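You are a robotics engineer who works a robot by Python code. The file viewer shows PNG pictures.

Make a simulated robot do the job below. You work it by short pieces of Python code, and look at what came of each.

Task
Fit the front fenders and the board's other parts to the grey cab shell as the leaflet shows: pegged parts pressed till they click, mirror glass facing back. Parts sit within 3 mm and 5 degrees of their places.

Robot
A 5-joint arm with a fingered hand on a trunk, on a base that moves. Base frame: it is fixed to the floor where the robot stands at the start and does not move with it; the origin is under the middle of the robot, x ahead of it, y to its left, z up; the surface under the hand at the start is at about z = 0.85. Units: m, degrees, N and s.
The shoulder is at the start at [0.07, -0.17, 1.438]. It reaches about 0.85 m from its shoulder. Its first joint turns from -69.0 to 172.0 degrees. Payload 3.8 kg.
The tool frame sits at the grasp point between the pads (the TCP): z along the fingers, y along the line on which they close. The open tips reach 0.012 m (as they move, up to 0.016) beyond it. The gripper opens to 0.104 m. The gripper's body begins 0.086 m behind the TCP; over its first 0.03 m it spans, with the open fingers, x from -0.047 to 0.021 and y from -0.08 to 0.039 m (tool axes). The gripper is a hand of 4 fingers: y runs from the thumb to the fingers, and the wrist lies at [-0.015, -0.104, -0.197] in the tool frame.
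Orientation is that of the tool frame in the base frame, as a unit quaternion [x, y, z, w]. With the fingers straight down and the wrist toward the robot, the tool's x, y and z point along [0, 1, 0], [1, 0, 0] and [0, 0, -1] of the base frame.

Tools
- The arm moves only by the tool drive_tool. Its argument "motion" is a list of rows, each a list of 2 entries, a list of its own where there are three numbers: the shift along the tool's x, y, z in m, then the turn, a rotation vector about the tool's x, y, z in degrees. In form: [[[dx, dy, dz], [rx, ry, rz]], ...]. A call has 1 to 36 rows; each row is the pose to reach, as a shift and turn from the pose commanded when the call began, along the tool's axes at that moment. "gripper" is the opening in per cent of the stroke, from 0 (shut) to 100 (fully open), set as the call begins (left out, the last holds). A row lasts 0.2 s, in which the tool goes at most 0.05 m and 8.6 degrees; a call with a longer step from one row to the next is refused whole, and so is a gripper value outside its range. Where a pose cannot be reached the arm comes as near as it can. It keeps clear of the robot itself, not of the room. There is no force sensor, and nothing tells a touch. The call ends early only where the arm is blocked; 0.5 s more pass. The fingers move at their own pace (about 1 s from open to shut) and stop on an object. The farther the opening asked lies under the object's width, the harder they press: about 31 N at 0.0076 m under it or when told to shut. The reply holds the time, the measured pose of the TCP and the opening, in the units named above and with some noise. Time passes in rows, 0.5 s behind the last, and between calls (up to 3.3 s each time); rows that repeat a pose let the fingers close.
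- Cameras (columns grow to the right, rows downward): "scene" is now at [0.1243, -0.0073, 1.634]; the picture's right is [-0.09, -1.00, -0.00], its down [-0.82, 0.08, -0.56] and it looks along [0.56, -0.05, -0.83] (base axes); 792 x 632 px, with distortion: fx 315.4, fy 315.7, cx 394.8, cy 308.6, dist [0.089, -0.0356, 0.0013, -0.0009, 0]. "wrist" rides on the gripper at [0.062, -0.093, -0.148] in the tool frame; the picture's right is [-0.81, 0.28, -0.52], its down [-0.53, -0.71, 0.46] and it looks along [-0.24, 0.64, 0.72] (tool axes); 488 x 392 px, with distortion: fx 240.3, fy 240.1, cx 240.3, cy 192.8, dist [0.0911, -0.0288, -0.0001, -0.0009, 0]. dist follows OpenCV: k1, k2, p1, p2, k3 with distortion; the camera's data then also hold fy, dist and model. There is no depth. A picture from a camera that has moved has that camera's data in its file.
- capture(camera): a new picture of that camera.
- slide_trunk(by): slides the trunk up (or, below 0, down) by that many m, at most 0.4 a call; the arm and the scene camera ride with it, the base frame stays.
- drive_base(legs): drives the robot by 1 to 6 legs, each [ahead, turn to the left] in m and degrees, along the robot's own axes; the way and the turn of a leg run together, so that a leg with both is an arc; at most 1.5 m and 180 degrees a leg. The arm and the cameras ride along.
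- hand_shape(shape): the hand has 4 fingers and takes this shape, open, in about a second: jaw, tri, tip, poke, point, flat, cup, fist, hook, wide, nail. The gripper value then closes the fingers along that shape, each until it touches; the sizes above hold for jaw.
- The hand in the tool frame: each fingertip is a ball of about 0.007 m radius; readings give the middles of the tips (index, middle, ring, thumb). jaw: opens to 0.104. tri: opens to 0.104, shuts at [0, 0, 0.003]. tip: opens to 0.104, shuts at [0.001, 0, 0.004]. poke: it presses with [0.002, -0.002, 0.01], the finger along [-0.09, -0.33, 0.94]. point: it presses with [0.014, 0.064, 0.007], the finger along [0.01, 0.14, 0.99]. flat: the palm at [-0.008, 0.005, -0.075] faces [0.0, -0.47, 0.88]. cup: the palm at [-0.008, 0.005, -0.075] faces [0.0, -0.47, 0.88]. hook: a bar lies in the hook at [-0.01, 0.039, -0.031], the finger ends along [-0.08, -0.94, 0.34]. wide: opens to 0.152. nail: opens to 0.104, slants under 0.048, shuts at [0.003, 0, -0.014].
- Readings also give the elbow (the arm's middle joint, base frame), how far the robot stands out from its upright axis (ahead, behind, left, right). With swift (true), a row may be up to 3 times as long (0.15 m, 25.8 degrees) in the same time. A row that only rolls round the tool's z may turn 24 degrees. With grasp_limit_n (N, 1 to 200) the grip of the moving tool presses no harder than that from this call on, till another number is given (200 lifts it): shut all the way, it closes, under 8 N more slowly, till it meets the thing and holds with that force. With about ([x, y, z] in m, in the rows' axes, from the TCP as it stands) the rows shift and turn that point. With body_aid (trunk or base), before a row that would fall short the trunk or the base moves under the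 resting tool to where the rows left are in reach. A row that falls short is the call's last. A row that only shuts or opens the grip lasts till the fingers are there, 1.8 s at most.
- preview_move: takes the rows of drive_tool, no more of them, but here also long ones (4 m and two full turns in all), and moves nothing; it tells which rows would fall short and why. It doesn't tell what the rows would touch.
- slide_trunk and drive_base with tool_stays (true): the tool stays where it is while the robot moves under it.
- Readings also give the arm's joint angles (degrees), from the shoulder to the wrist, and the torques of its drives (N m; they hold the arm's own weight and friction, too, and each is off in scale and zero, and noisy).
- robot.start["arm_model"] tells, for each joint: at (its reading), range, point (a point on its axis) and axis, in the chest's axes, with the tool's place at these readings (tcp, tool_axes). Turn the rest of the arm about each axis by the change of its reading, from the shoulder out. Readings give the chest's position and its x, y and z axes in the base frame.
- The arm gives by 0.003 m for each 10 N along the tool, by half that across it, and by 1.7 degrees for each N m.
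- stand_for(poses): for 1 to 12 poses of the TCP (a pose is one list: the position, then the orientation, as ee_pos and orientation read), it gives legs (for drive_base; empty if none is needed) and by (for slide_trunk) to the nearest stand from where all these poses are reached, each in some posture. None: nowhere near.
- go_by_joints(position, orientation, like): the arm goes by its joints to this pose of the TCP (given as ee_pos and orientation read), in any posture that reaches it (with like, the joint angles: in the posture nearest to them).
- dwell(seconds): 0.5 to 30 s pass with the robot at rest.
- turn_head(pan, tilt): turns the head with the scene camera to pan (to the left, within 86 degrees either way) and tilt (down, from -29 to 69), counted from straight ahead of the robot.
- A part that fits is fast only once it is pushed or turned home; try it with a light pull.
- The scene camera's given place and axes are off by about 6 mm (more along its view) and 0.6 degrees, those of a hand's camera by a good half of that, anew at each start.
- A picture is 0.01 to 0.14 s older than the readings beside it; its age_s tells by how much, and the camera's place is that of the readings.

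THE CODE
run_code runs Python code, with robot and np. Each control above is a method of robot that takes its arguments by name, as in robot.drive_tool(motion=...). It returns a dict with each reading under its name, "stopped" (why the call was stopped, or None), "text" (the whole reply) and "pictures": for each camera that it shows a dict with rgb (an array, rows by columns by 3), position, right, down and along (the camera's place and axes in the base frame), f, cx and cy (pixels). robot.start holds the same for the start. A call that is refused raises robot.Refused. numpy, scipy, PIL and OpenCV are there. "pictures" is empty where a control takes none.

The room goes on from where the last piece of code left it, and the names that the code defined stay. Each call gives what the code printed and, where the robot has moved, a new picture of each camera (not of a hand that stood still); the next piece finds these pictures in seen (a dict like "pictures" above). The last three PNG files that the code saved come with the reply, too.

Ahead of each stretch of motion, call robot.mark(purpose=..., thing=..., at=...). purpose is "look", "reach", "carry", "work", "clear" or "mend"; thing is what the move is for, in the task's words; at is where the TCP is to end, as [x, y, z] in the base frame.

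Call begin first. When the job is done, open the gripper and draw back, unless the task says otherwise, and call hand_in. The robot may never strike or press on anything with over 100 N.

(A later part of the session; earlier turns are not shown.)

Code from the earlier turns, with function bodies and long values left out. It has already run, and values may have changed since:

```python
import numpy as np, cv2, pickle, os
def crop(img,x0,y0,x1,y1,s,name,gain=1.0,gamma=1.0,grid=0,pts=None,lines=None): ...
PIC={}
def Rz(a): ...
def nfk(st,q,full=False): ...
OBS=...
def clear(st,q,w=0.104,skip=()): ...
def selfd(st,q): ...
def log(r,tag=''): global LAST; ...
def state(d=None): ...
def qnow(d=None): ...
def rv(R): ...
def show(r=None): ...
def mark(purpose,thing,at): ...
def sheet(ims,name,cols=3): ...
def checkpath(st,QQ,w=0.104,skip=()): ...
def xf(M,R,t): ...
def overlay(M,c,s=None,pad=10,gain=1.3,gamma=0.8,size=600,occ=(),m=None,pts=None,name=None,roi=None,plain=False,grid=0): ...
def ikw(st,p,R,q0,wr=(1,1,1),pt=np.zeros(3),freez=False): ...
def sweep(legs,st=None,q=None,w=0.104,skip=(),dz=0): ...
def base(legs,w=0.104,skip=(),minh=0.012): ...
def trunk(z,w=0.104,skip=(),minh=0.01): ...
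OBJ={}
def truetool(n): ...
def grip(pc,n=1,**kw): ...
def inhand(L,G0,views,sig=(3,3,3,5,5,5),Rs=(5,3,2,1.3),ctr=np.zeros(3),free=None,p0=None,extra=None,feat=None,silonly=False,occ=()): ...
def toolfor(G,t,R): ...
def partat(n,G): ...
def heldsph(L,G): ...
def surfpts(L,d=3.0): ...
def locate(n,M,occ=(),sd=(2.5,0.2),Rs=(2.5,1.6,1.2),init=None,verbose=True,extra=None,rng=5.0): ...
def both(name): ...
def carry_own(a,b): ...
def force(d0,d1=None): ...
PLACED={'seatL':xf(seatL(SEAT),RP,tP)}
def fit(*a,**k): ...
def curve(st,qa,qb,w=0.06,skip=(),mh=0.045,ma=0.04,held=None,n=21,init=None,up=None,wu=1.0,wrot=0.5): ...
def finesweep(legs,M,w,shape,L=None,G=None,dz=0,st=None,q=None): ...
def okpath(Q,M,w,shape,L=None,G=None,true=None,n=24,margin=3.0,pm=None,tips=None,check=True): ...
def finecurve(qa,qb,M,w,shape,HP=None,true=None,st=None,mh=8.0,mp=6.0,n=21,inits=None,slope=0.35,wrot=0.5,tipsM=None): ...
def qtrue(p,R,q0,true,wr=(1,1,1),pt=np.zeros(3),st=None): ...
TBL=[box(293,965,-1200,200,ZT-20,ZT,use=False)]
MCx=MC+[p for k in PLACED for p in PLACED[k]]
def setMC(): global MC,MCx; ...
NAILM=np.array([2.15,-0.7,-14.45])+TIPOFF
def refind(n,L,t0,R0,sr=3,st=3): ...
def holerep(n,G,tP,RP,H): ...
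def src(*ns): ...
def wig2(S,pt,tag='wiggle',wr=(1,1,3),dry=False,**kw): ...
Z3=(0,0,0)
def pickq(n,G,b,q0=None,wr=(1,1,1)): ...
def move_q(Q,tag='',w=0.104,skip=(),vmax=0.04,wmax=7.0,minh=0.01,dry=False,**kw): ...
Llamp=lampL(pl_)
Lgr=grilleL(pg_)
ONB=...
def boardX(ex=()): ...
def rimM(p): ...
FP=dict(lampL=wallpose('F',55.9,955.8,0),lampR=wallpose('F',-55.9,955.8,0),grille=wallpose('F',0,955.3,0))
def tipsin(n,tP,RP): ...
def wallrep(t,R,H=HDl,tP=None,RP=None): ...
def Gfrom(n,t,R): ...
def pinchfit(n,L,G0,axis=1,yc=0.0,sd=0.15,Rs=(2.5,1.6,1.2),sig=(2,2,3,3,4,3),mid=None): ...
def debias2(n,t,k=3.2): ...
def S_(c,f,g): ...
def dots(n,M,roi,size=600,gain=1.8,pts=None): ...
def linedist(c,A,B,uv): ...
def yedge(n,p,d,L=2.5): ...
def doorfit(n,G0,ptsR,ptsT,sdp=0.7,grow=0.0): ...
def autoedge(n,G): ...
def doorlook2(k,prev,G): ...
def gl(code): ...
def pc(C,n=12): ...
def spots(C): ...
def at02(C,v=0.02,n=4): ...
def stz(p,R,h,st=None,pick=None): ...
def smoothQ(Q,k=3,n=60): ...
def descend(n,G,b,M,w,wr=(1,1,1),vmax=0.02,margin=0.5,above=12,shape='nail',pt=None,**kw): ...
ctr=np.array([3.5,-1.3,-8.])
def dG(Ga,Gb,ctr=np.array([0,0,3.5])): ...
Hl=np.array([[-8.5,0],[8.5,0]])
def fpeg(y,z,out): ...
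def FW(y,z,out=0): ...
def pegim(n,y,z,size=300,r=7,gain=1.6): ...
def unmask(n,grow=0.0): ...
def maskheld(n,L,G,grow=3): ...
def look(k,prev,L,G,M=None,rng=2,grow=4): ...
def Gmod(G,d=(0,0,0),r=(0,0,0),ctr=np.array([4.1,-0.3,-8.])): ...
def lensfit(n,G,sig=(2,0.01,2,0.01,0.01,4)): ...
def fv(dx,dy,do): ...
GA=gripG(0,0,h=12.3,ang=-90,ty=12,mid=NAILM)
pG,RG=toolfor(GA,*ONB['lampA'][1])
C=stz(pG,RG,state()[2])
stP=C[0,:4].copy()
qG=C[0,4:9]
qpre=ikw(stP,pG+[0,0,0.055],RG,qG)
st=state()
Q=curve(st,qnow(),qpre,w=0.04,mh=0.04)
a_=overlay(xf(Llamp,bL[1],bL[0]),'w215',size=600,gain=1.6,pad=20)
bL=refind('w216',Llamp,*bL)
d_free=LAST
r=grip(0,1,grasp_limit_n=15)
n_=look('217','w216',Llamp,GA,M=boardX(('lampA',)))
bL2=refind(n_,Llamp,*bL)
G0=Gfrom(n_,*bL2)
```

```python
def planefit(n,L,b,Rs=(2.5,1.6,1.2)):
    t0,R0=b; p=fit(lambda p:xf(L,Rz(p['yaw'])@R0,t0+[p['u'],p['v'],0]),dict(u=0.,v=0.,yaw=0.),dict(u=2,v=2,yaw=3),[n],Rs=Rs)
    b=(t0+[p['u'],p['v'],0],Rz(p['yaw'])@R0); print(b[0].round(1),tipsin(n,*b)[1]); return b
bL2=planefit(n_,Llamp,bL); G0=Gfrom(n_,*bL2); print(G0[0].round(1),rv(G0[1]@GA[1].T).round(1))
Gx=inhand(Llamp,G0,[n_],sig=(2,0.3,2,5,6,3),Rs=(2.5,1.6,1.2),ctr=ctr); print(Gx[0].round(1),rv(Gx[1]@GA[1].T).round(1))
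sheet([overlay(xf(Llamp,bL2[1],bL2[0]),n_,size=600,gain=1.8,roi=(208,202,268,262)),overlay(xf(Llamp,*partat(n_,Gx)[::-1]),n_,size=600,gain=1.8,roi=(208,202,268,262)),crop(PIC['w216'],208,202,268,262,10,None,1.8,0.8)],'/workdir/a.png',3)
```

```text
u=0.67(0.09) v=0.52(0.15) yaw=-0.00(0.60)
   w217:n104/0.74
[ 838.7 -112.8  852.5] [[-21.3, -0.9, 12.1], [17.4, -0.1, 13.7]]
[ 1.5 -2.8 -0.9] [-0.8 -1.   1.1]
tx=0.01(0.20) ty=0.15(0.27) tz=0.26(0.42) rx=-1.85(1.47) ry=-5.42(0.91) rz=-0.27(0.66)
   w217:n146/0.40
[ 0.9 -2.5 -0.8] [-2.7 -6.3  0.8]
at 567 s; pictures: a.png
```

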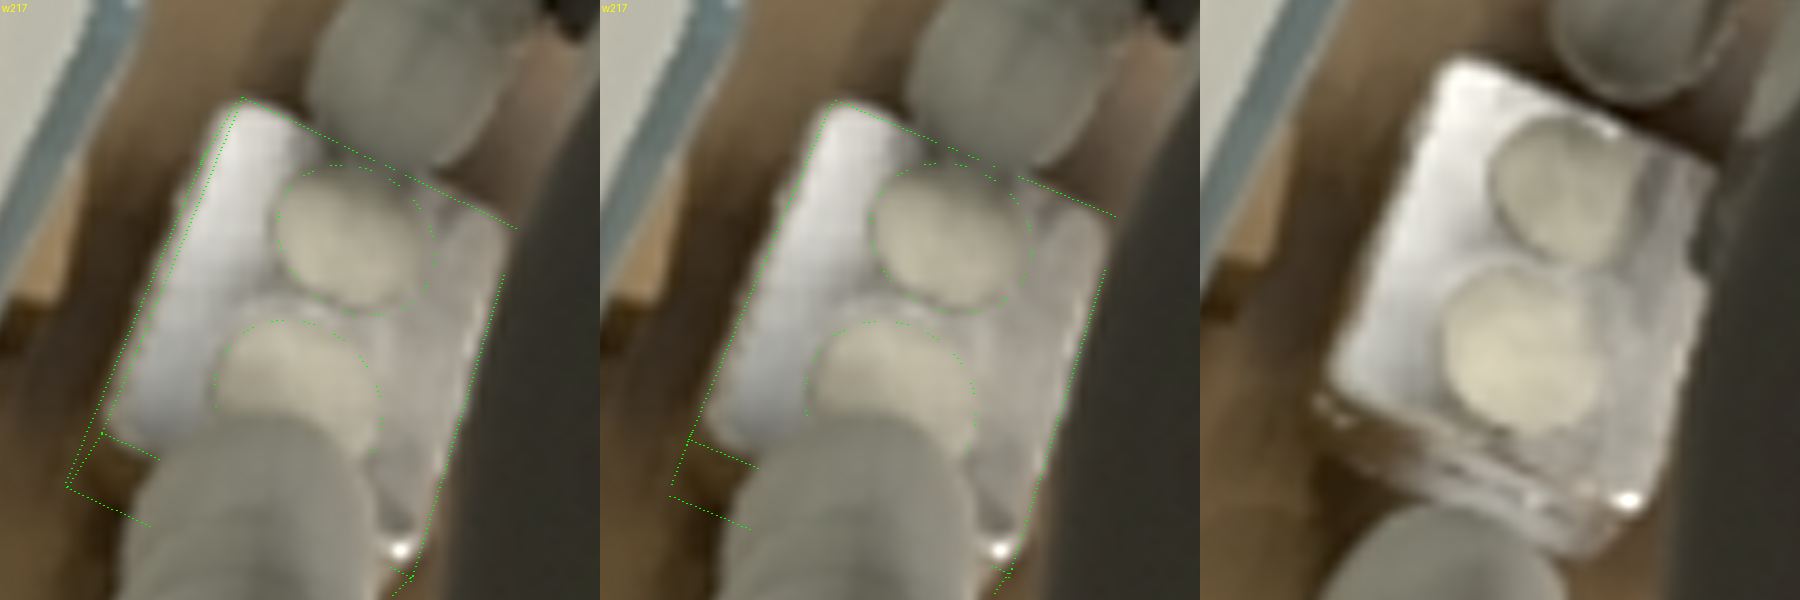

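```python
GL=(G0[0]+3.9*np.array([-0.33,0.55,0.77]),G0[1]); GL=Gmod(GL,(0,0,0),(0,-2,0)); print(GL[0])
tP,RP=FP['lampR'][0],FP['lampR'][1]@Rz(180); pT_,RT_=toolfor(GL,tP,RP)
st=state(); 
for h in (-32.5,-33,-33.5,-34):
    s_=st.copy(); s_[2]=h; q=ikw(s_,pT_,RT_,np.array([20,24,74,4,120.])); print(h,q.round(1),rv(RT_.T@nfk(s_,q)[1]).round(2),clear(s_[None],q[None],0.025,('cab',)))
stT=st.copy(); stT[2]=-33.5; qT=ikw(stT,pT_,RT_,np.array([20,24,74,4,120.])); legs=[[0,stT[2]-st[2]]]
for off in ((-0.08,0.16,0.10),(-0.08,0.18,0.12),(-0.1,0.15,0.12),(-0.06,0.19,0.12)):
    qfar=ikw(stT,pT_+np.array(off),RT_,qT)
    print(off,qfar.round(0),rv(RT_.T@nfk(stT,qfar)[1]).round(1),sweep(legs,q=qfar,w=0.025,skip=('cab',)),finesweep(legs,MCx+boardX(('lampA',)),24,'nail',Llamp,GL,q=qfar),selfd(stT[None],qfar[None]))
```

```text
[-0.095  -0.702   1.9812]
-32.5 [ 19.2  26.4  72.8   9.3 123.2] [ 1.62 -0.64  0.48] (array([0.0176]), array([0.0314]))
-33 [ 19.7  25.5  72.5   9.2 122.3] [ 1.16 -0.45  0.34] (array([0.0169]), array([0.0302]))
-33.5 [ 20.2  24.6  72.3   9.2 121.5] [ 0.71 -0.27  0.2 ] (array([0.0162]), array([0.0289]))
-34 [ 20.6  23.7  72.1   9.2 120.7] [ 0.26 -0.1   0.07] (array([0.0155]), array([0.0277]))
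fine sweep {'hand': 20.2, 'part': 36.9}
(-0.08, 0.16, 0.1) [ -3.  45. 132. -38. 142.] [  5.  -11.4   8.5] {'hand': 0.067, 'arm': -0.013, 'umax': 0.023, 'end': array([  0.0231,   0.018 , -33.5   ,   1.1761])} 20.2 [0.1828]
fine sweep {'hand': 43.9, 'part': 59.2}
(-0.08, 0.18, 0.12) [ -2.  42. 137. -44. 139.] [  4.6 -10.5   7.7] {'hand': 0.085, 'arm': -0.007, 'umax': 0.023, 'end': array([  0.0231,   0.018 , -33.5   ,   1.1761])} 43.9 [0.1666]
fine sweep {'hand': 32.5, 'part': 46.6}
(-0.1, 0.15, 0.12) [ -3.  54. 137. -50. 152.] [ -0.2 -14.2  10.3] {'hand': 0.092, 'arm': -0.016, 'umax': 0.023, 'end': array([  0.0231,   0.018 , -33.5   ,   1.1761])} 32.5 [0.1926]
fine sweep {'hand': 40.1, 'part': 56.0}
(-0.06, 0.19, 0.12) [  0.  32. 133. -37. 129.] [ 6.3 -6.6  5. ] {'hand': 0.071, 'arm': -0.029, 'umax': 0.023, 'end': array([  0.0231,   0.018 , -33.5   ,   1.1761])} 40.1 [0.1408]
at 567 s; pictures: none, as the robot has not moved
```

```python
src('envd'); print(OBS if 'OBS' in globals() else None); src('sweep'); src('bodysph')
for off in ((-0.08,0.18,0.12),(-0.08,0.17,0.16),(-0.06,0.19,0.18)):
    qfar=ikw(stT,pT_+np.array(off),RT_,qT); _,_,Sh,El,Wr=nfk(stT,qfar,True); print(off,qfar.round(0),Sh.round(3),El.round(3),Wr.round(3),np.hypot(*(El[:2]-stT[:2])).round(3),sweep(legs,q=qfar,w=0.025,skip=('cab',)))
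```

```text
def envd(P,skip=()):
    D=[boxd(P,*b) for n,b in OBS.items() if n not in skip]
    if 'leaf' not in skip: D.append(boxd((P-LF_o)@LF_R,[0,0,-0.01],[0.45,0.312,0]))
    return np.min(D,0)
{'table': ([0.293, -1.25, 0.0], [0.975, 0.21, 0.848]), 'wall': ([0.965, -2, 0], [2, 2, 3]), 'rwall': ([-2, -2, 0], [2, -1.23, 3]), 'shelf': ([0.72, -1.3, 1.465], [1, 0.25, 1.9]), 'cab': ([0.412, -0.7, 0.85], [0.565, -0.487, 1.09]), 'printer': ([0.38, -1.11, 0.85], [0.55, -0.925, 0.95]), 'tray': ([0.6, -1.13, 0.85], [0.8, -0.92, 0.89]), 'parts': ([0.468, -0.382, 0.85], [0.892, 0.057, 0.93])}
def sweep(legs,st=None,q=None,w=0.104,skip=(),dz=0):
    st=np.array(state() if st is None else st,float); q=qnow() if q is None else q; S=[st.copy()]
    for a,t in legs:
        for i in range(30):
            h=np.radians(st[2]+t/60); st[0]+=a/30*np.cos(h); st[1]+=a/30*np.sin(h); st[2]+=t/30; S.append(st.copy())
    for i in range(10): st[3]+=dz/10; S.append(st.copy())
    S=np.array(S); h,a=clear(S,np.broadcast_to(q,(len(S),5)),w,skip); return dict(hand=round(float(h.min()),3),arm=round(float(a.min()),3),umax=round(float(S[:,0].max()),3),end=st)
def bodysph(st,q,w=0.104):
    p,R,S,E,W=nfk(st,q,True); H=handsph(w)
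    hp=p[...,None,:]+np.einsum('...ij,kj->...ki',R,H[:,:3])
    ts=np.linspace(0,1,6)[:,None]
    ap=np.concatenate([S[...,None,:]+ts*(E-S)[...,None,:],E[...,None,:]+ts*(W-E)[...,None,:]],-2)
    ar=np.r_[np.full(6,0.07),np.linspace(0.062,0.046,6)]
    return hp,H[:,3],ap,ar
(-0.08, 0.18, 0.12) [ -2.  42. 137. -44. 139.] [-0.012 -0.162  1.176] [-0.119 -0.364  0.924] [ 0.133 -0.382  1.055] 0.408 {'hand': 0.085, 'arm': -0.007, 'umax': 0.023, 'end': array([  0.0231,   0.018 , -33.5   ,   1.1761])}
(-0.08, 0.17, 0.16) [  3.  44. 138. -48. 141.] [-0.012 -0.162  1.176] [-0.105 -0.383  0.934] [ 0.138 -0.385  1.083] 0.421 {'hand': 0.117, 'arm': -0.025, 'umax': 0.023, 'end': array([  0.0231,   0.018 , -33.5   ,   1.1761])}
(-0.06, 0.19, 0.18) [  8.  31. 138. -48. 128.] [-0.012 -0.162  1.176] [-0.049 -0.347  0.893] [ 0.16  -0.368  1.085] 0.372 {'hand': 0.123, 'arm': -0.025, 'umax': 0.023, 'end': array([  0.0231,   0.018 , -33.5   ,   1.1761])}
at 567 s; pictures: none, as the robot has not moved
```

```python
stU=st.copy(); stU[3]=1.254; stT=stU.copy(); stT[2]=-34.0; legs=[[0,stT[2]-st[2]]]
qT=ikw(stT,pT_,RT_,np.array([22,21,57,20,117.])); print(qT.round(1),rv(RT_.T@nfk(stT,qT)[1]).round(2))
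for off in ((-0.08,0.17,0.10),(-0.07,0.18,0.10),(-0.06,0.19,0.10),(-0.07,0.18,0.08)):
    qfar=ikw(stT,pT_+np.array(off),RT_,qT); _,_,Sh,El,Wr=nfk(stT,qfar,True)
    print(off,qfar.round(0),El.round(3),sweep(legs,st=stU,q=qfar,w=0.025,skip=('cab',)),finesweep(legs,MCx+boardX(('lampA',)),24,'nail',Llamp,GL,st=stU,q=qfar),selfd(stT[None],qfar[None]))
print(finesweep([],boardX(('lampA',)),23,'nail',Llamp,GL,dz=0.078))
```

```text
[ 23.5  19.8  52.9  25.7 116.7] [-0.09  0.02 -0.02]
fine sweep {'hand': 22.8, 'part': 43.8}
(-0.08, 0.17, 0.1) [ -9.  36. 118. -11. 132.] [-0.137 -0.317  0.977] {'hand': 0.054, 'arm': 0.035, 'umax': 0.023, 'end': array([  0.0231,   0.018 , -34.    ,   1.254 ])} 22.8 [0.1618]
fine sweep {'hand': 27.1, 'part': 46.5}
(-0.07, 0.18, 0.1) [ -8.  30. 118. -11. 127.] [-0.12  -0.296  0.96 ] {'hand': 0.048, 'arm': 0.032, 'umax': 0.023, 'end': array([  0.0231,   0.018 , -34.    ,   1.254 ])} 27.1 [0.1391]
fine sweep {'hand': 31.3, 'part': 49.2}
(-0.06, 0.19, 0.1) [ -7.  25. 118. -10. 122.] [-0.102 -0.274  0.945] {'hand': 0.043, 'arm': 0.027, 'umax': 0.023, 'end': array([  0.0231,   0.018 , -34.    ,   1.254 ])} 31.3 [0.1124]
fine sweep {'hand': 21.4, 'part': 45.0}
(-0.07, 0.18, 0.08) [ -9.  28. 114.  -5. 124.] [-0.116 -0.284  0.953] {'hand': 0.024, 'arm': 0.011, 'umax': 0.023, 'end': array([  0.0231,   0.018 , -34.    ,   1.254 ])} 21.4 [0.1278]
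fine sweep {'hand': 9.5, 'part': 1.1}
1.1
at 567 s; pictures: none, as the robot has not moved
```

```python
qfar=ikw(stT,pT_+np.array((-0.078,0.178,0.10)),RT_,qT)
Q=curve(stU,qnow(),qfar,w=0.025,mh=0.04,held=heldsph(Llamp,GL),skip=('cab',)); P=np.array([nfk(stU,q)[0] for q in Q]); print((P[::5]*1000).round(0),checkpath(stU,np.array(Q),0.025))
mark('carry','headlamp',pT_)
r=trunk(stU[3],w=0.025,skip=('parts','table')); assert r['gripper_width']>0.018
okpath(Q,boardX(('lampA',))+MCx,23,'nail',Llamp,GL)
r=move_q(Q,'lamp A in',w=0.025,skip=('parts',)); assert not r['stopped'] and r['gripper_width']>0.018
r=base([[0,(stT[2]-state()[2])/1.012]],w=0.025,skip=('cab',))
w_,s_=both('218'); show()
maskheld('w218',Llamp,GL,5); locate('w218',MCx,rng=7); unmask('w218',-0.5)
Gc=lensfit('w218',GL)
sheet([overlay(MCx,'w218',size=800,gain=1.5,roi=(0,0,488,392)),overlay(xf(Llamp,*partat('w218',Gc)[::-1]),'w218',size=640,gain=1.8,roi=(208,202,268,262))],'/workdir/a.png',2)
```

```text
[[ 846. -102.  943.]
 [ 861.  -27.  983.]
 [ 849.   52.  998.]
 [ 817.  125.  996.]
 [ 767.  188.  994.]
 [ 700.  241.  997.]
 [ 624.  285. 1007.]
 [ 556.  320. 1028.]] {'hand': -0.006, 'at': 0.0, 'arm': 0.037, 'self': 0.153, 'qm': 16.2}
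trunk None [ 0.0241  0.0186 56.2704  1.2535]
room {} qm 16.2
[22] rows {'hand': 0.055, 'at': 0.0, 'arm': 0.036, 'self': 0.153, 'qm': 16.2} every row is in reach
t 573.2 stop None | st [ 0.0233  0.0193 56.2704  1.253 ] q [ -9.5  34.1 118.9 -11.7 130.6] 
  tcp [0.5127 0.3388 1.0564] y [ 0.9727  0.2276 -0.0463] z [-0.2192  0.9655  0.1408] w 0.0213 nail
{'hand': 0.053, 'arm': 0.036, 'umax': 0.023, 'end': array([  0.0233,   0.0193, -32.9296,   1.253 ])}
base None [  0.0231   0.0191 -30.8261   1.253 ]
t 577.2 stop None | st [  0.0231   0.0191 -30.8261   1.253 ] q [ -9.6  34.4 118.9 -11.6 130.9] 
  tcp [ 0.3666 -0.4529  1.0555] y [ 0.2808 -0.9586 -0.0476] z [0.9521 0.2719 0.1398] w 0.0209 nail
w218 n 883 mad 0.22 true-cam [-0.7  3.2 -5.7] [-0.27 -0.01 -0.39] true-ee [-1.4  4.1 -5.4] true-fk [-0.7  3.2 -5.7]
tx=0.89(0.16) ty=-0.00(0.01) tz=1.55(0.30) rx=-0.00(0.01) ry=-0.00(0.01) rz=-1.83(1.14)
   w218:n21/0.30
[ 0.78 -0.57  3.53] [-23.3   1.4 177.8]
at 577 s; pictures: scene, wrist, a.png
```

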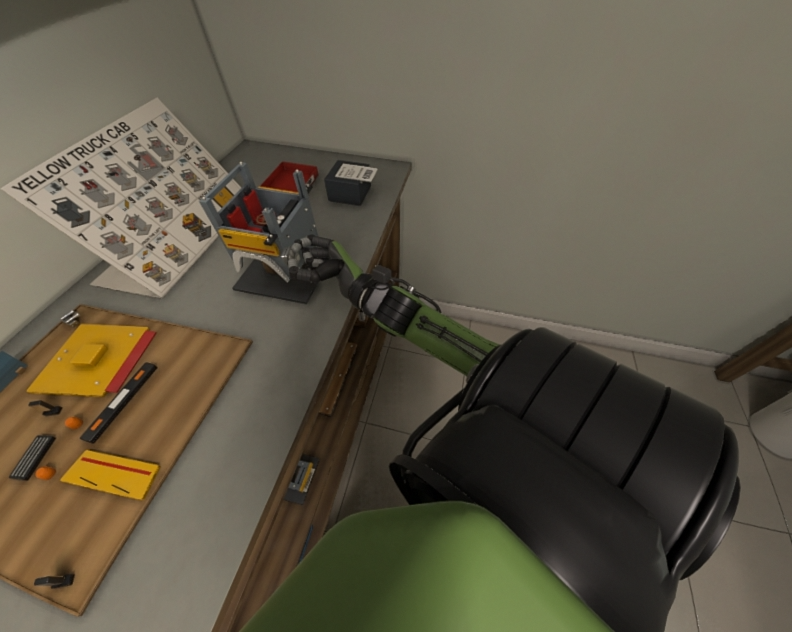

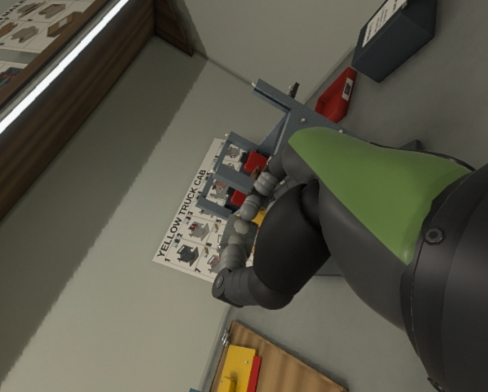

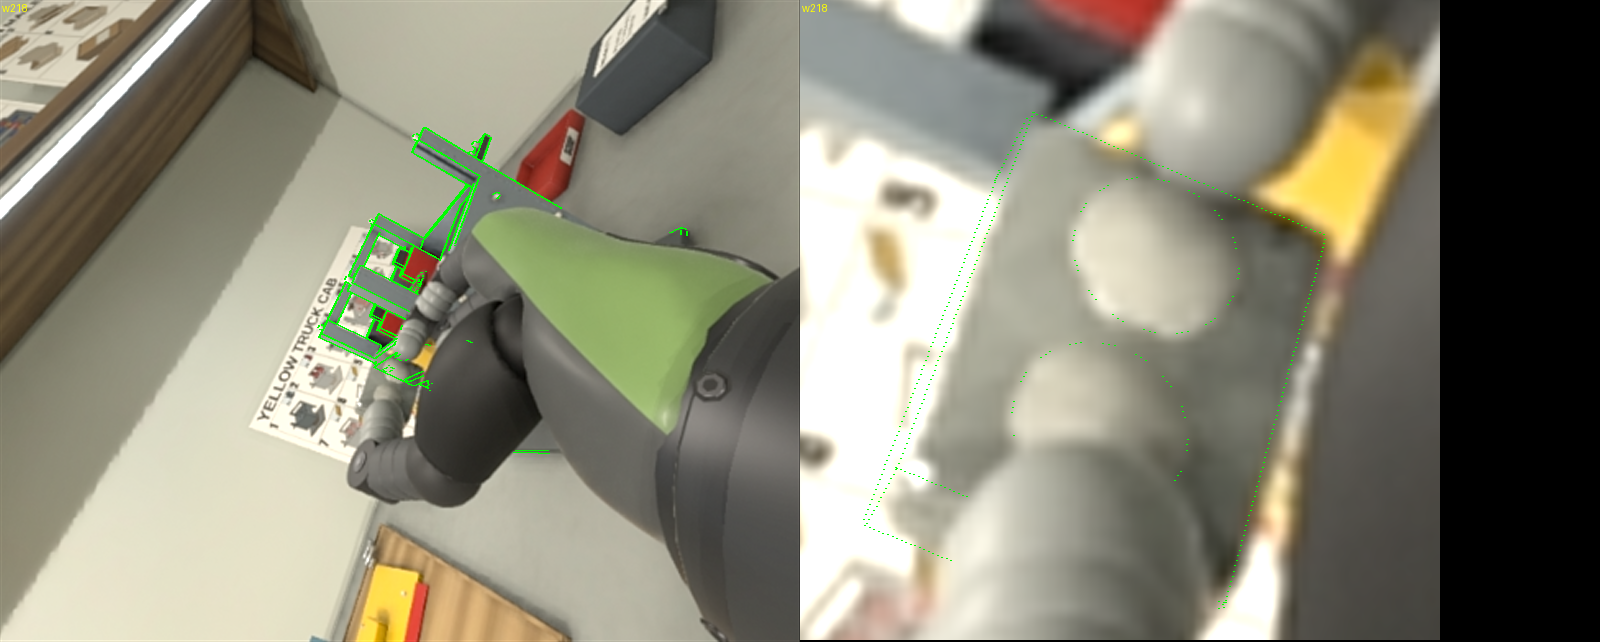

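```python
GL=Gc; tr=truetool('w218'); pT_,RT_=toolfor(GL,tP,RP); ptl=GL[0]/1000
def qout(o,q0,G=None,tr_=None,wr=(1,1,3),off=(0,0)):
    G=GL if G is None else G; p,R=toolfor(G,tP+RP@np.array([off[0],off[1],o],float),RP); q=qtrue(p,R,q0,tr if tr_ is None else tr_,wr=wr,pt=G[0]/1000); return q
qa=qout(40,qT); qb=qout(15,qa); print(qb,qtrue.err)
Q=finecurve(qnow(),qa,MCx+TBL,22,'nail',HP=surfpts(Llamp,8)@GL[1].T+GL[0],true=tr,mh=20,mp=22)+[qb]; Q=smoothQ(Q,1.5)
okpath(Q,MCx+TBL,22,'nail',Llamp,GL,true=tr,margin=5)
r=move_q(Q,'lamp to wall',w=0.022,skip=('cab','table'),vmax=0.035); assert not r['stopped']
n_=look('219','w218',Llamp,GL,rng=3); Gc=lensfit(n_,GL); holerep(n_,Gc,tP,RP,Hl)
sheet([overlay(MCx,n_,size=800,gain=1.5,roi=(100,80,350,330)),overlay(xf(Llamp,*partat(n_,Gc)[::-1]),n_,size=800,gain=1.8,roi=(208,202,268,262))],'/workdir/a.png',2)
```

```text
[ 18.298   26.7904  58.1983  23.8419 124.6074] [ 2.6713 -0.8234  0.0718]
room {'index': (21.4, 1.0), 'thumb': (21.3, 1.0), 'part': (10.6, 1.0)} qm 25.1
[9] rows {'hand': 0.149, 'at': 0.0, 'arm': 0.051, 'self': 0.136, 'qm': 25.1} every row is in reach
t 579.4 stop None | st [  0.0231   0.0192 -30.7621   1.253 ] q [ 18.3  26.9  57.9  24.1 124.7] 
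  tcp [ 0.4028 -0.6542  0.9591] y [ 0.0586 -0.9983 -0.0052] z [0.9687 0.0556 0.2421] w 0.021 nail
w219 n 957 mad 0.21 true-cam [-1.6  3.3 -4.8] [-0.01  0.15 -0.34] true-ee [-2.3  5.  -5. ] true-fk [-1.6  3.3 -4.8]
tx=-0.05(0.16) ty=0.00(0.01) tz=0.14(0.28) rx=0.00(0.01) ry=-0.00(0.01) rz=-0.13(1.06)
   w219:n25/0.25
[ 0.73 -0.56  3.67] [-23.3   1.4 177.7]
w219 holes off their pegs (x,y,out): [[-0.3, -0.0, 15.8], [-0.4, 0.1, 16.6]] deg [ 0.9 -2.7  0.5]
at 579 s; pictures: scene, wrist, a.png
```

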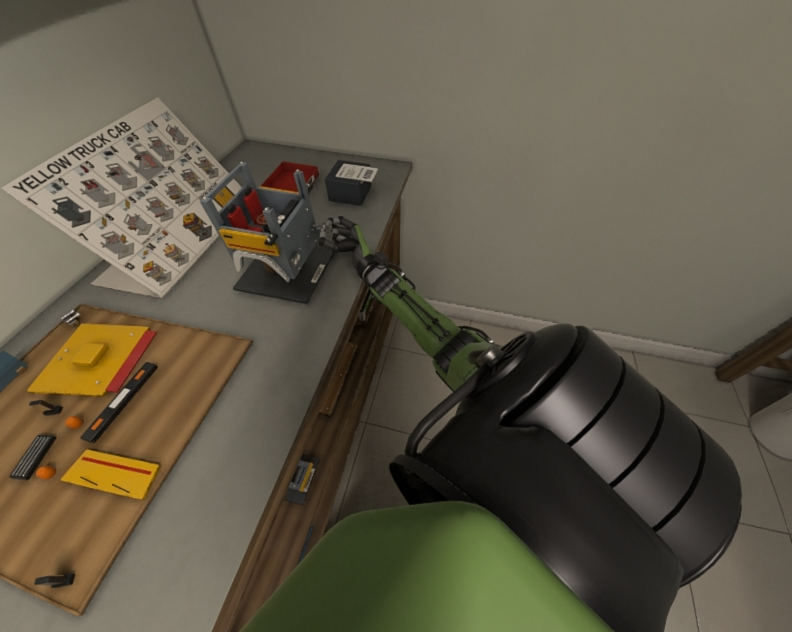

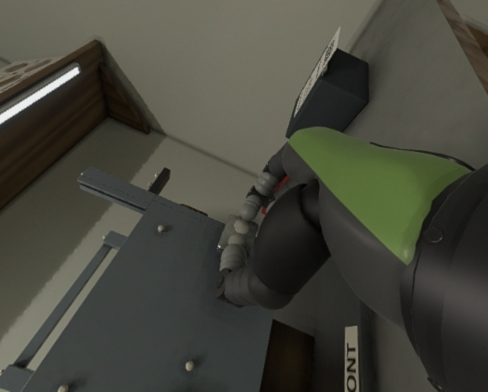

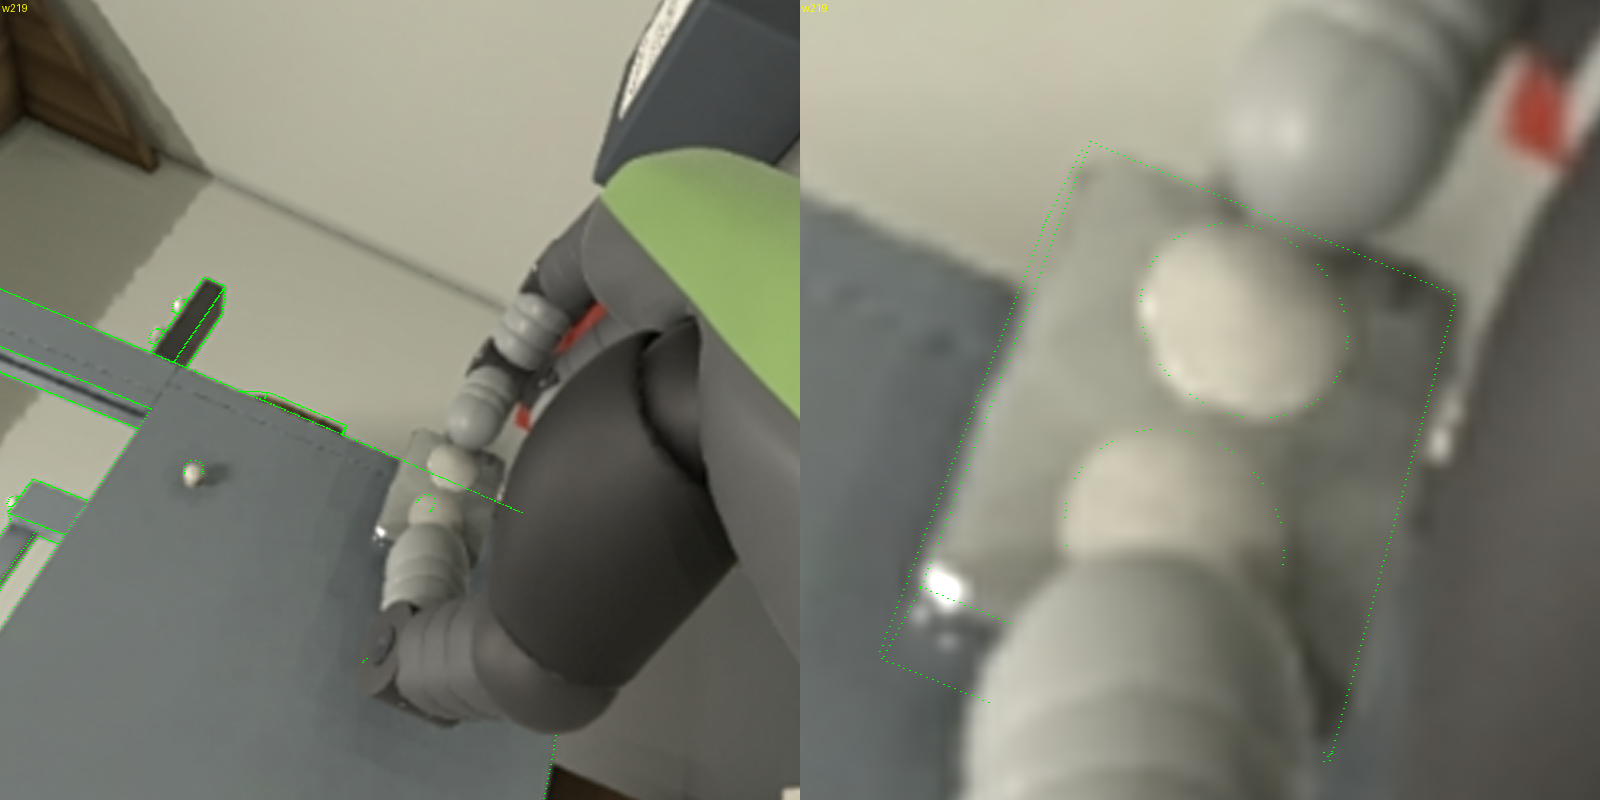

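```python
GL=Gc
def toward(n,G,o,off=(0,0),rotz=True,steps=2,tag='approach',wr=(1,1,3),H=None,**kw):
    """relative move that brings the holes' middle to (off, o) in the place's frame"""
    t,R=partat(n,G); hm=np.zeros(3) if H is None else np.r_[np.mean(H,0),0]
    c=(t+R@hm-tP-RP@hm)@RP; e=rv(RP.T@R); lat=RP@np.array([off[0]-c[0],off[1]-c[1],0]); ro=RP@np.array([0,0,-e[2]*rotz]); dn=RP[:,2]*(o-c[2])
    S=[(lat+dn*k/steps,ro) for k in range(1,steps+1)]
    r=wig2(S,(G[0]+G[1]@hm)/1000,tag=tag,wr=wr,**kw); assert not r['stopped']; return r
toward(n_,GL,7.3,(0.2,0.6))
n_=look('220','w219',Llamp,GL); Gc=lensfit(n_,GL); holerep(n_,Gc,tP,RP,Hl); d_free=LAST
sheet([overlay(xf(Llamp,*partat(n_,Gc)[::-1]),n_,size=600,gain=1.8,roi=(208,202,268,262))],'/workdir/a.png',2)
```

```text
planned turn [ 0.63 -0.12 -0.4 ] shift [ 8.9  0.5 -0.5]
approach went [10.   0.5 -0. ] [ 0.49  0.05 -0.48] w 0.021 None
w220 n 924 mad 0.21 true-cam [-3.6  4.  -6. ] [ 0.03  0.16 -0.47] true-ee [-4.8  4.  -6.9] true-fk [-3.6  4.  -6. ]
tx=-0.02(0.17) ty=0.00(0.01) tz=0.03(0.28) rx=0.00(0.01) ry=-0.00(0.01) rz=0.15(1.11)
   w220:n24/0.27
[ 0.72 -0.57  3.71] [-23.3   1.4 177.8]
w220 holes off their pegs (x,y,out): [[1.0, 1.4, 7.9], [1.0, 1.3, 8.5]] deg [ 1.1 -2.2 -0.2]
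at 580 s; pictures: scene, wrist, a.png
```

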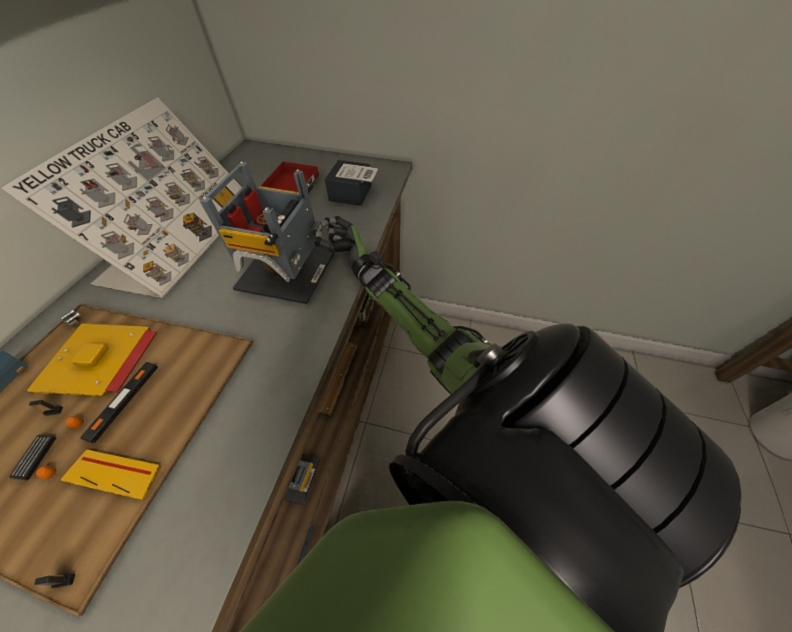

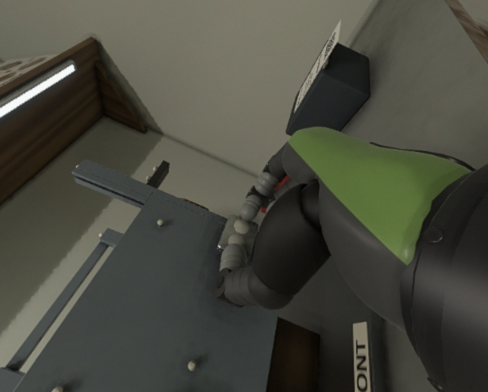

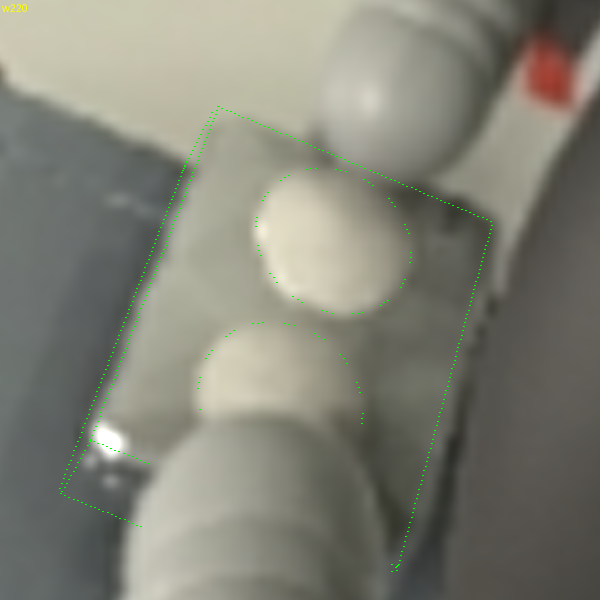

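```python
GL=Gc; mark('work','headlamp',pT_)
toward(n_,GL,2.3,(0.3,0.7),steps=3,tag='insert'); print(force(d_free))
n_=look('221','w220',Llamp,GL); Gc=lensfit(n_,GL); holerep(n_,Gc,tP,RP,Hl)
sheet([overlay(xf(Llamp,*partat(n_,Gc)[::-1]),n_,size=600,gain=1.8,roi=(208,202,268,262)),crop(PIC['w220'],208,202,268,262,10,None,1.8,0.8)],'/workdir/a.png',2)
```

```text
planned turn [-0.08 -0.09 -0.32] shift [ 5.9 -0.7  0.7]
insert went [ 5.5 -0.9  1. ] [ 0.1  -0.23 -0.26] w 0.021 None
[-0.4 -1.3  0.7]
w221 n 970 mad 0.22 true-cam [-1.8  3.7 -5.6] [ 0.04  0.16 -0.37] true-ee [-2.9  2.5 -5.8] true-fk [-1.8  3.7 -5.6]
tx=-0.09(0.15) ty=0.00(0.01) tz=0.11(0.27) rx=0.00(0.01) ry=-0.00(0.01) rz=-0.12(1.07)
   w221:n25/0.22
[ 0.62 -0.56  3.82] [-23.3   1.4 177.7]
w221 holes off their pegs (x,y,out): [[-0.2, 0.0, 0.5], [-0.2, -0.0, 1.1]] deg [ 0.8 -2.  -0.1]
at 581 s; pictures: scene, wrist, a.png
```

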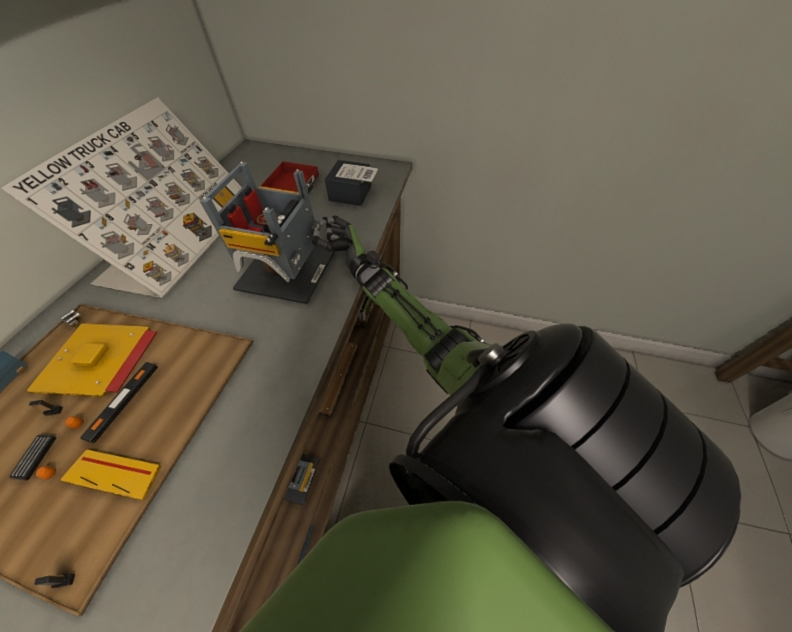

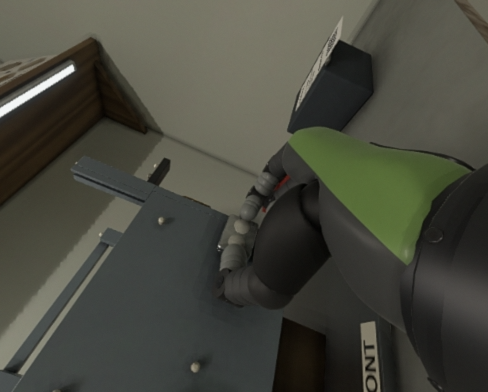

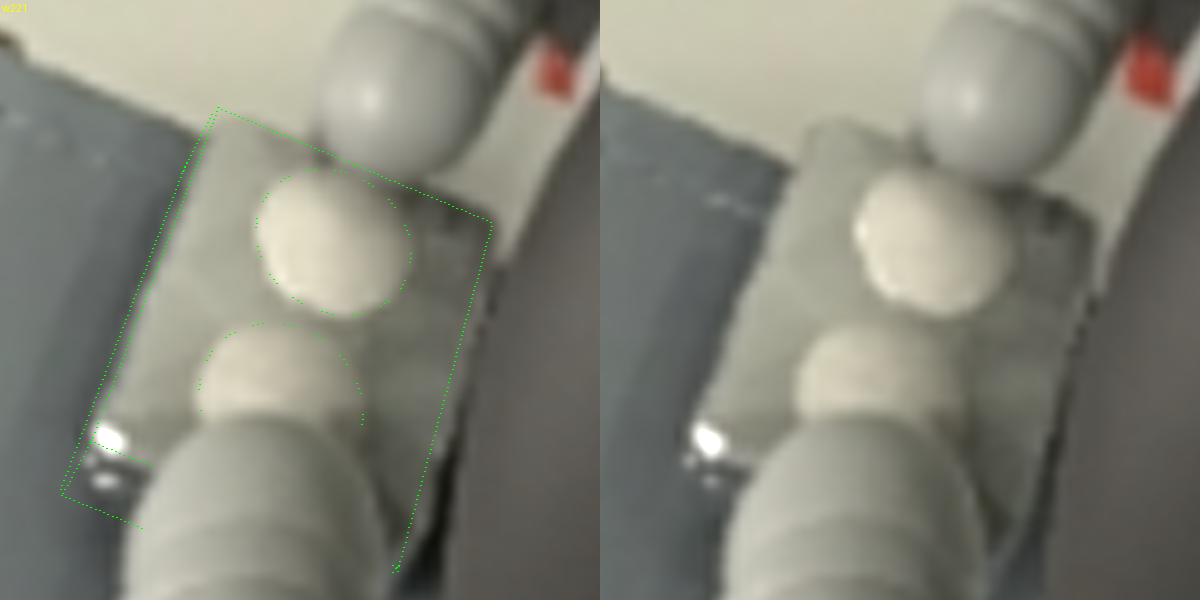

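```python
def press(pt,steps,fmax=9.5,d0=None,nrm=None,tag='press home'):
    """press along the place's normal in the given steps until the force passes fmax; returns the travel"""
    nrm=RP[:,2] if nrm is None else nrm; tot=0
    for s in steps:
        k=max(1,int(np.ceil(s/3.0))); r=wig2([(-nrm*s*(i+1)/k,Z3) for i in range(k)],pt,tag=tag); tot+=s; f=force(d0 or d_free); print('  force',f,'along',round(float(-f@nrm),1))
        assert not r['stopped']
        if -f@nrm>fmax: break
    return tot,float(-f@nrm)
tot,fn=press(ptl,[7.5,3,3])
n_=look('222','w221',Llamp,GL); Gc=lensfit(n_,Gmod(GL,(0,0,-2))); holerep(n_,Gc,tP,RP,Hl)
sheet([overlay(xf(Llamp,*partat(n_,Gc)[::-1]),n_,size=600,gain=1.8,roi=(208,202,268,262)),crop(PIC['w221'],208,202,268,262,10,None,1.8,0.8)],'/workdir/a.png',2)
```

```text
planned turn [ 0.08 -0.09 -0.33] shift [ 7.5 -0.1  0. ]
press home went [ 3.6  1.3 -1.8] [ 0.08 -0.08 -0.3 ] w 0.0216 None
  force [10.1 -2.7  1.5] along 10.1
w222 n 972 mad 0.20 true-cam [-2.6  2.5 -4.6] [-0.08  0.09 -0.52] true-ee [-2.5  6.1 -4.2] true-fk [-2.6  2.5 -4.6]
tx=-0.16(0.15) ty=-0.00(0.01) tz=1.48(0.25) rx=-0.00(0.01) ry=0.00(0.01) rz=0.85(1.10)
   w222:n23/0.23
[ 0.56 -0.62  3.19] [  23.4   -1.2 -178.3]
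w222 holes off their pegs (x,y,out): [[-0.0, 1.1, -1.7], [-0.0, 0.8, -1.2]] deg [ 0.6 -1.7 -1. ]
at 582 s; pictures: scene, wrist, a.png
```

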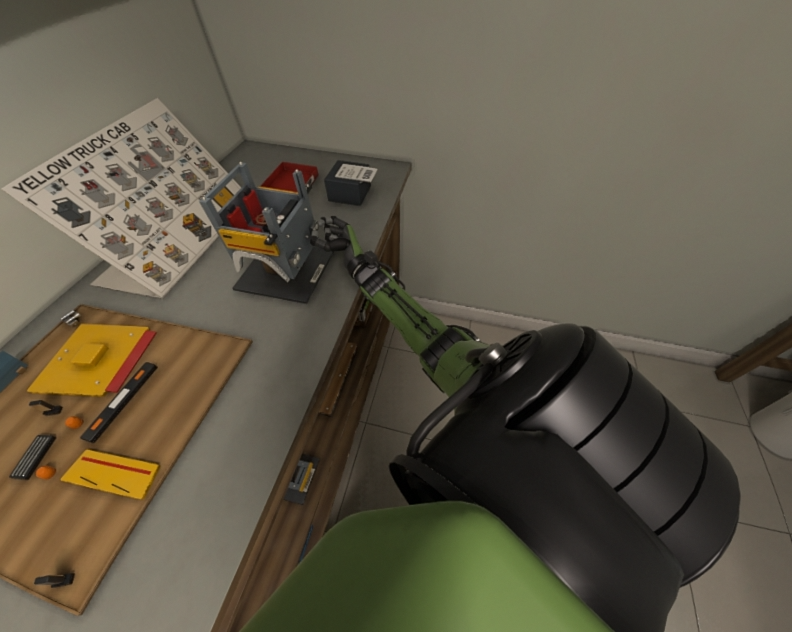

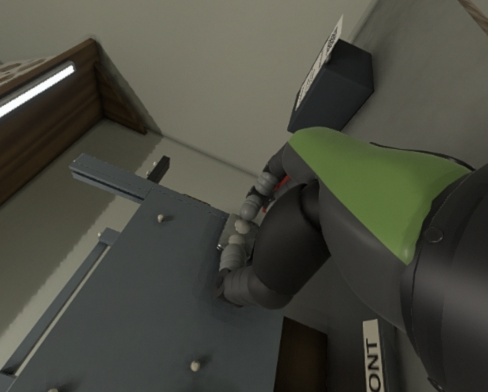

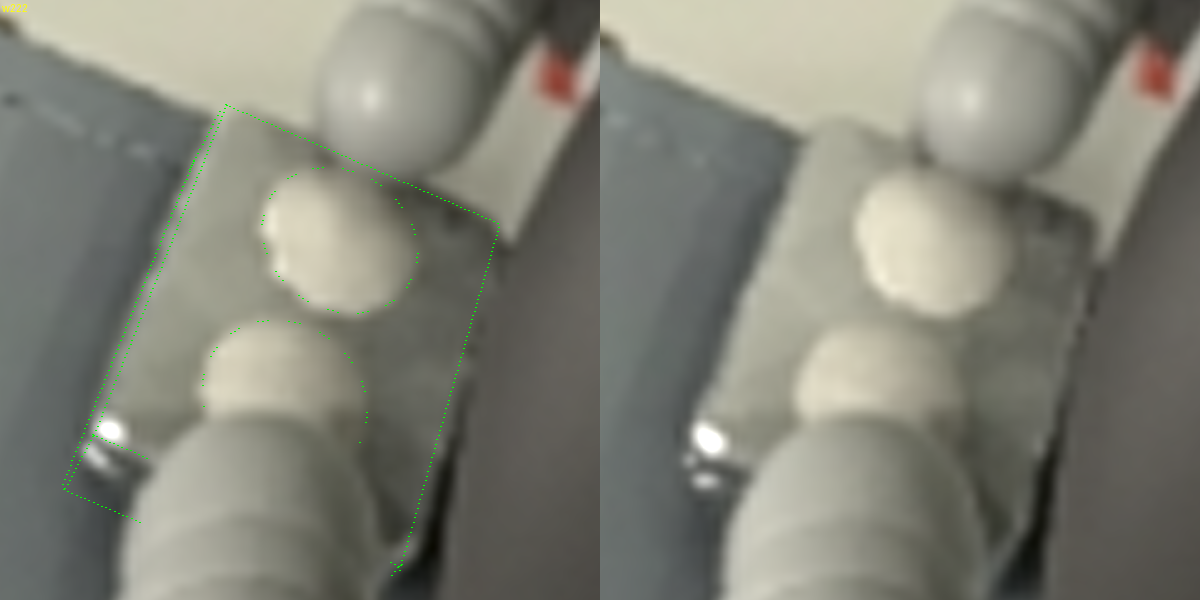

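```python
def pullcheck(pt,ease,pull,nrm=None,lim=1.5):
    nrm=RP[:,2] if nrm is None else nrm
    r=wig2([(nrm*ease/2,Z3),(nrm*ease,Z3)],pt,tag='ease'); print('  force',force(d_free))
    r=grip(0,1,grasp_limit_n=lim)
    r=wig2([(nrm*pull/2,Z3),(nrm*pull,Z3)],pt,tag='light pull'); print('  force',force(d_free),LAST['fingertips'][0],LAST['fingertips'][3])
pullcheck(ptl,5.5,3.0)
n_=look('223','w222',Llamp,Gc); Gs=Gfrom(n_,tP+RP@np.array([0,0.9,-1.4]),RP); Gc=lensfit(n_,Gs); holerep(n_,Gc,tP,RP,Hl)
sheet([overlay(xf(Llamp,*partat(n_,Gc)[::-1]),n_,size=600,gain=1.8,roi=(204,202,268,266)),crop(PIC['w222'],204,202,268,266,600/64,None,1.8,0.8)],'/workdir/a.png',2)
```

```text
planned turn [-0.06  0.07  0.24] shift [-5.5  0.1 -0. ]
ease went [ 1.9 -0.7  1.3] [ 0.05 -0.02  0.19] w 0.0215 None
  force [ 2.7 -2.1  2.8]
grip None 0.0216 [[0.0028, 0.0171, -0.0129], [-0.0089, -0.0019, -0.0589], [-0.0255, -0.0035, -0.0649], [0.0033, -0.0205, -0.0145]]
planned turn [-0.03  0.04  0.13] shift [-3.  0. -0.]
light pull went [-4.   0.3  2.2] [-0.23 -0.15  0.23] w 0.0224 None
  force [-0.7 -0.3  0.5] [0.0035, 0.0163, -0.0141] [0.0024, -0.0201, -0.0163]
w223 n 968 mad 0.23 true-cam [-4.2  4.  -6.3] [ 0.08  0.22 -0.63] true-ee [-2.5  5.2 -5.7] true-fk [-4.2  4.  -6.3]
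tx=0.14(0.17) ty=0.00(0.01) tz=-0.10(0.29) rx=-0.00(0.01) ry=0.00(0.01) rz=1.51(1.28)
   w223:n23/0.23
[-1.56 -0.02  6.65] [  22.3   -3.8 -178.2]
w223 holes off their pegs (x,y,out): [[0.1, 1.0, -1.3], [0.1, 0.6, -1.2]] deg [ 0.1 -0.4 -1.5]
at 585 s; pictures: scene, wrist, a.png
```

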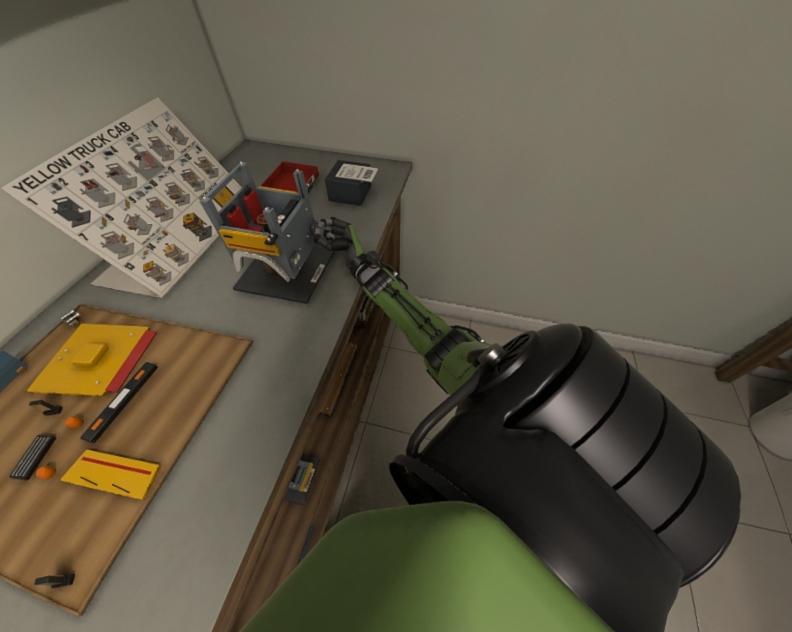

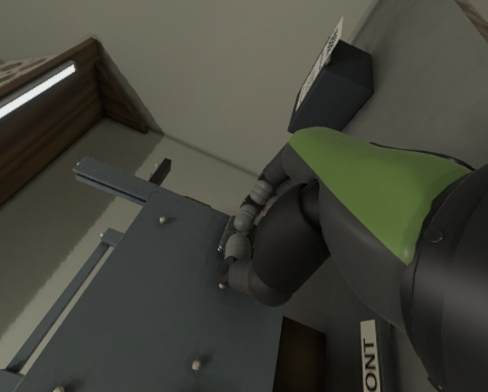

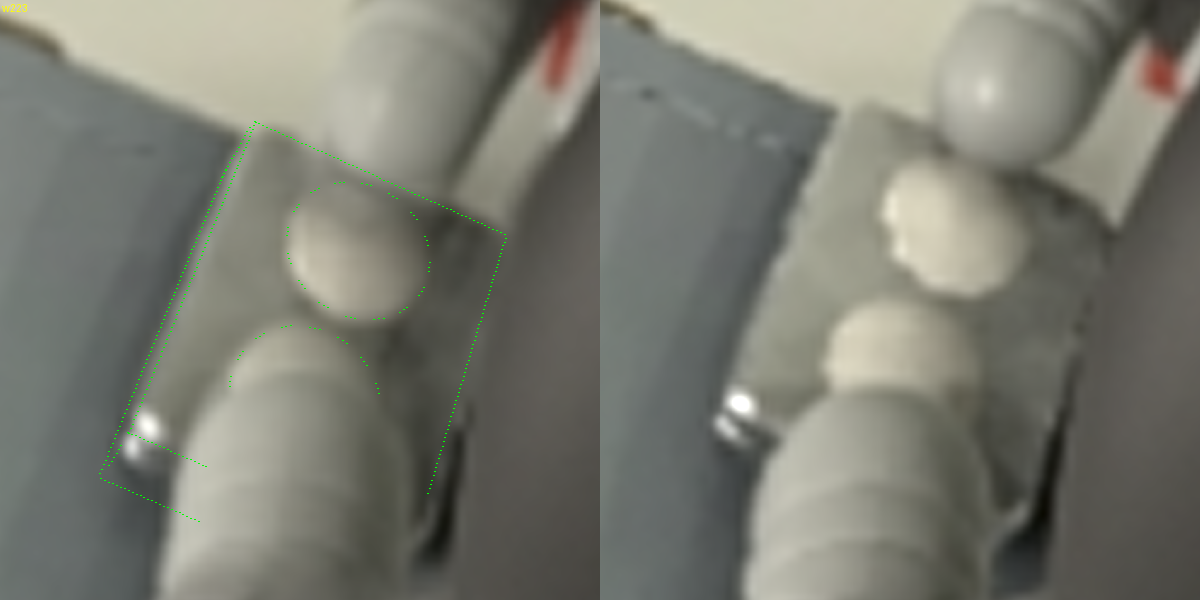

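```python
PLACED['lampR']=xf(Llamp,RP,tP); ONB.pop('lampA'); setMC()
for k in ('panel','bumper','roof','mirrors'):
    o=OBJ[k]; print(k,o.keys() if hasattr(o,'keys') else type(o))
    if hasattr(o,'keys'):
        print({a:(round(b,2) if isinstance(b,float) else b) for a,b in o['p'].items()} if 'p' in o else '')
        for p in o['M']: print('   ',np.round(p['poly'],1).tolist()[:8],np.round(p['z'],1),p['t'].round(1),p['solid'])
for p in Lgr: print(np.round(p['poly'],1).tolist()[:8],np.round(p['z'],1),p['solid'])
```

```text
panel <class 'Ob'>
bumper <class 'Ob'>
roof <class 'Ob'>
mirrors <class 'Ob'>
[[-34.1, -14.0], [34.1, -14.0], [34.1, 14.0], [-34.1, 14.0]] [0.  9.7] True
[[-29.8, -10.1], [29.8, -10.1], [29.8, -7.9], [-29.8, -7.9]] [10.2 10.3] False
[[-29.8, -4.1], [29.8, -4.1], [29.8, -1.8], [-29.8, -1.8]] [10.2 10.3] False
[[-29.8, 2.0], [29.8, 2.0], [29.8, 4.2], [-29.8, 4.2]] [10.2 10.3] False
[[-29.8, 8.0], [29.8, 8.0], [29.8, 10.2], [-29.8, 10.2]] [10.2 10.3] False
at 585 s; pictures: none, as the robot has not moved
```

```python
for k in ('panel','bumper','roof','mirrors'):
    o=OBJ[k]; print(k,[a for a in vars(o)]); 
    print({a:round(float(b),2) for a,b in o.p.items()} if hasattr(o,'p') else '')
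    for p in o.M: print('   ',np.round(p['poly'],1).tolist()[:8],np.round(p['z'],1),p['t'].round(1),rv(p['R']).round(1),p['solid'])
```

```text
panel ['name', 'fn', 'p', 'p0', 'sig', 'skip', 'pts', 'sd']
{'u': 551.01, 'v': -97.9, 'yaw': 1.93, 'z': 851.93, 'H': 47.41, 't': 8.99, 'x0': -66.1, 'x1': 65.82, 'x2': 71.47, 'x3': -72.36, 'sy': -10.69, 'sl': 124.14, 'sw': 5.25}
Traceback (most recent call last):
  File "code499", line 4, in <module>
    for p in o.M: print('   ',np.round(p['poly'],1).tolist()[:8],np.round(p['z'],1),p['t'].round(1),rv(p['R']).round(1),p['solid'])
             ^^^
TypeError: 'method' object is not iterable
at 585 s; pictures: none, as the robot has not moved
```

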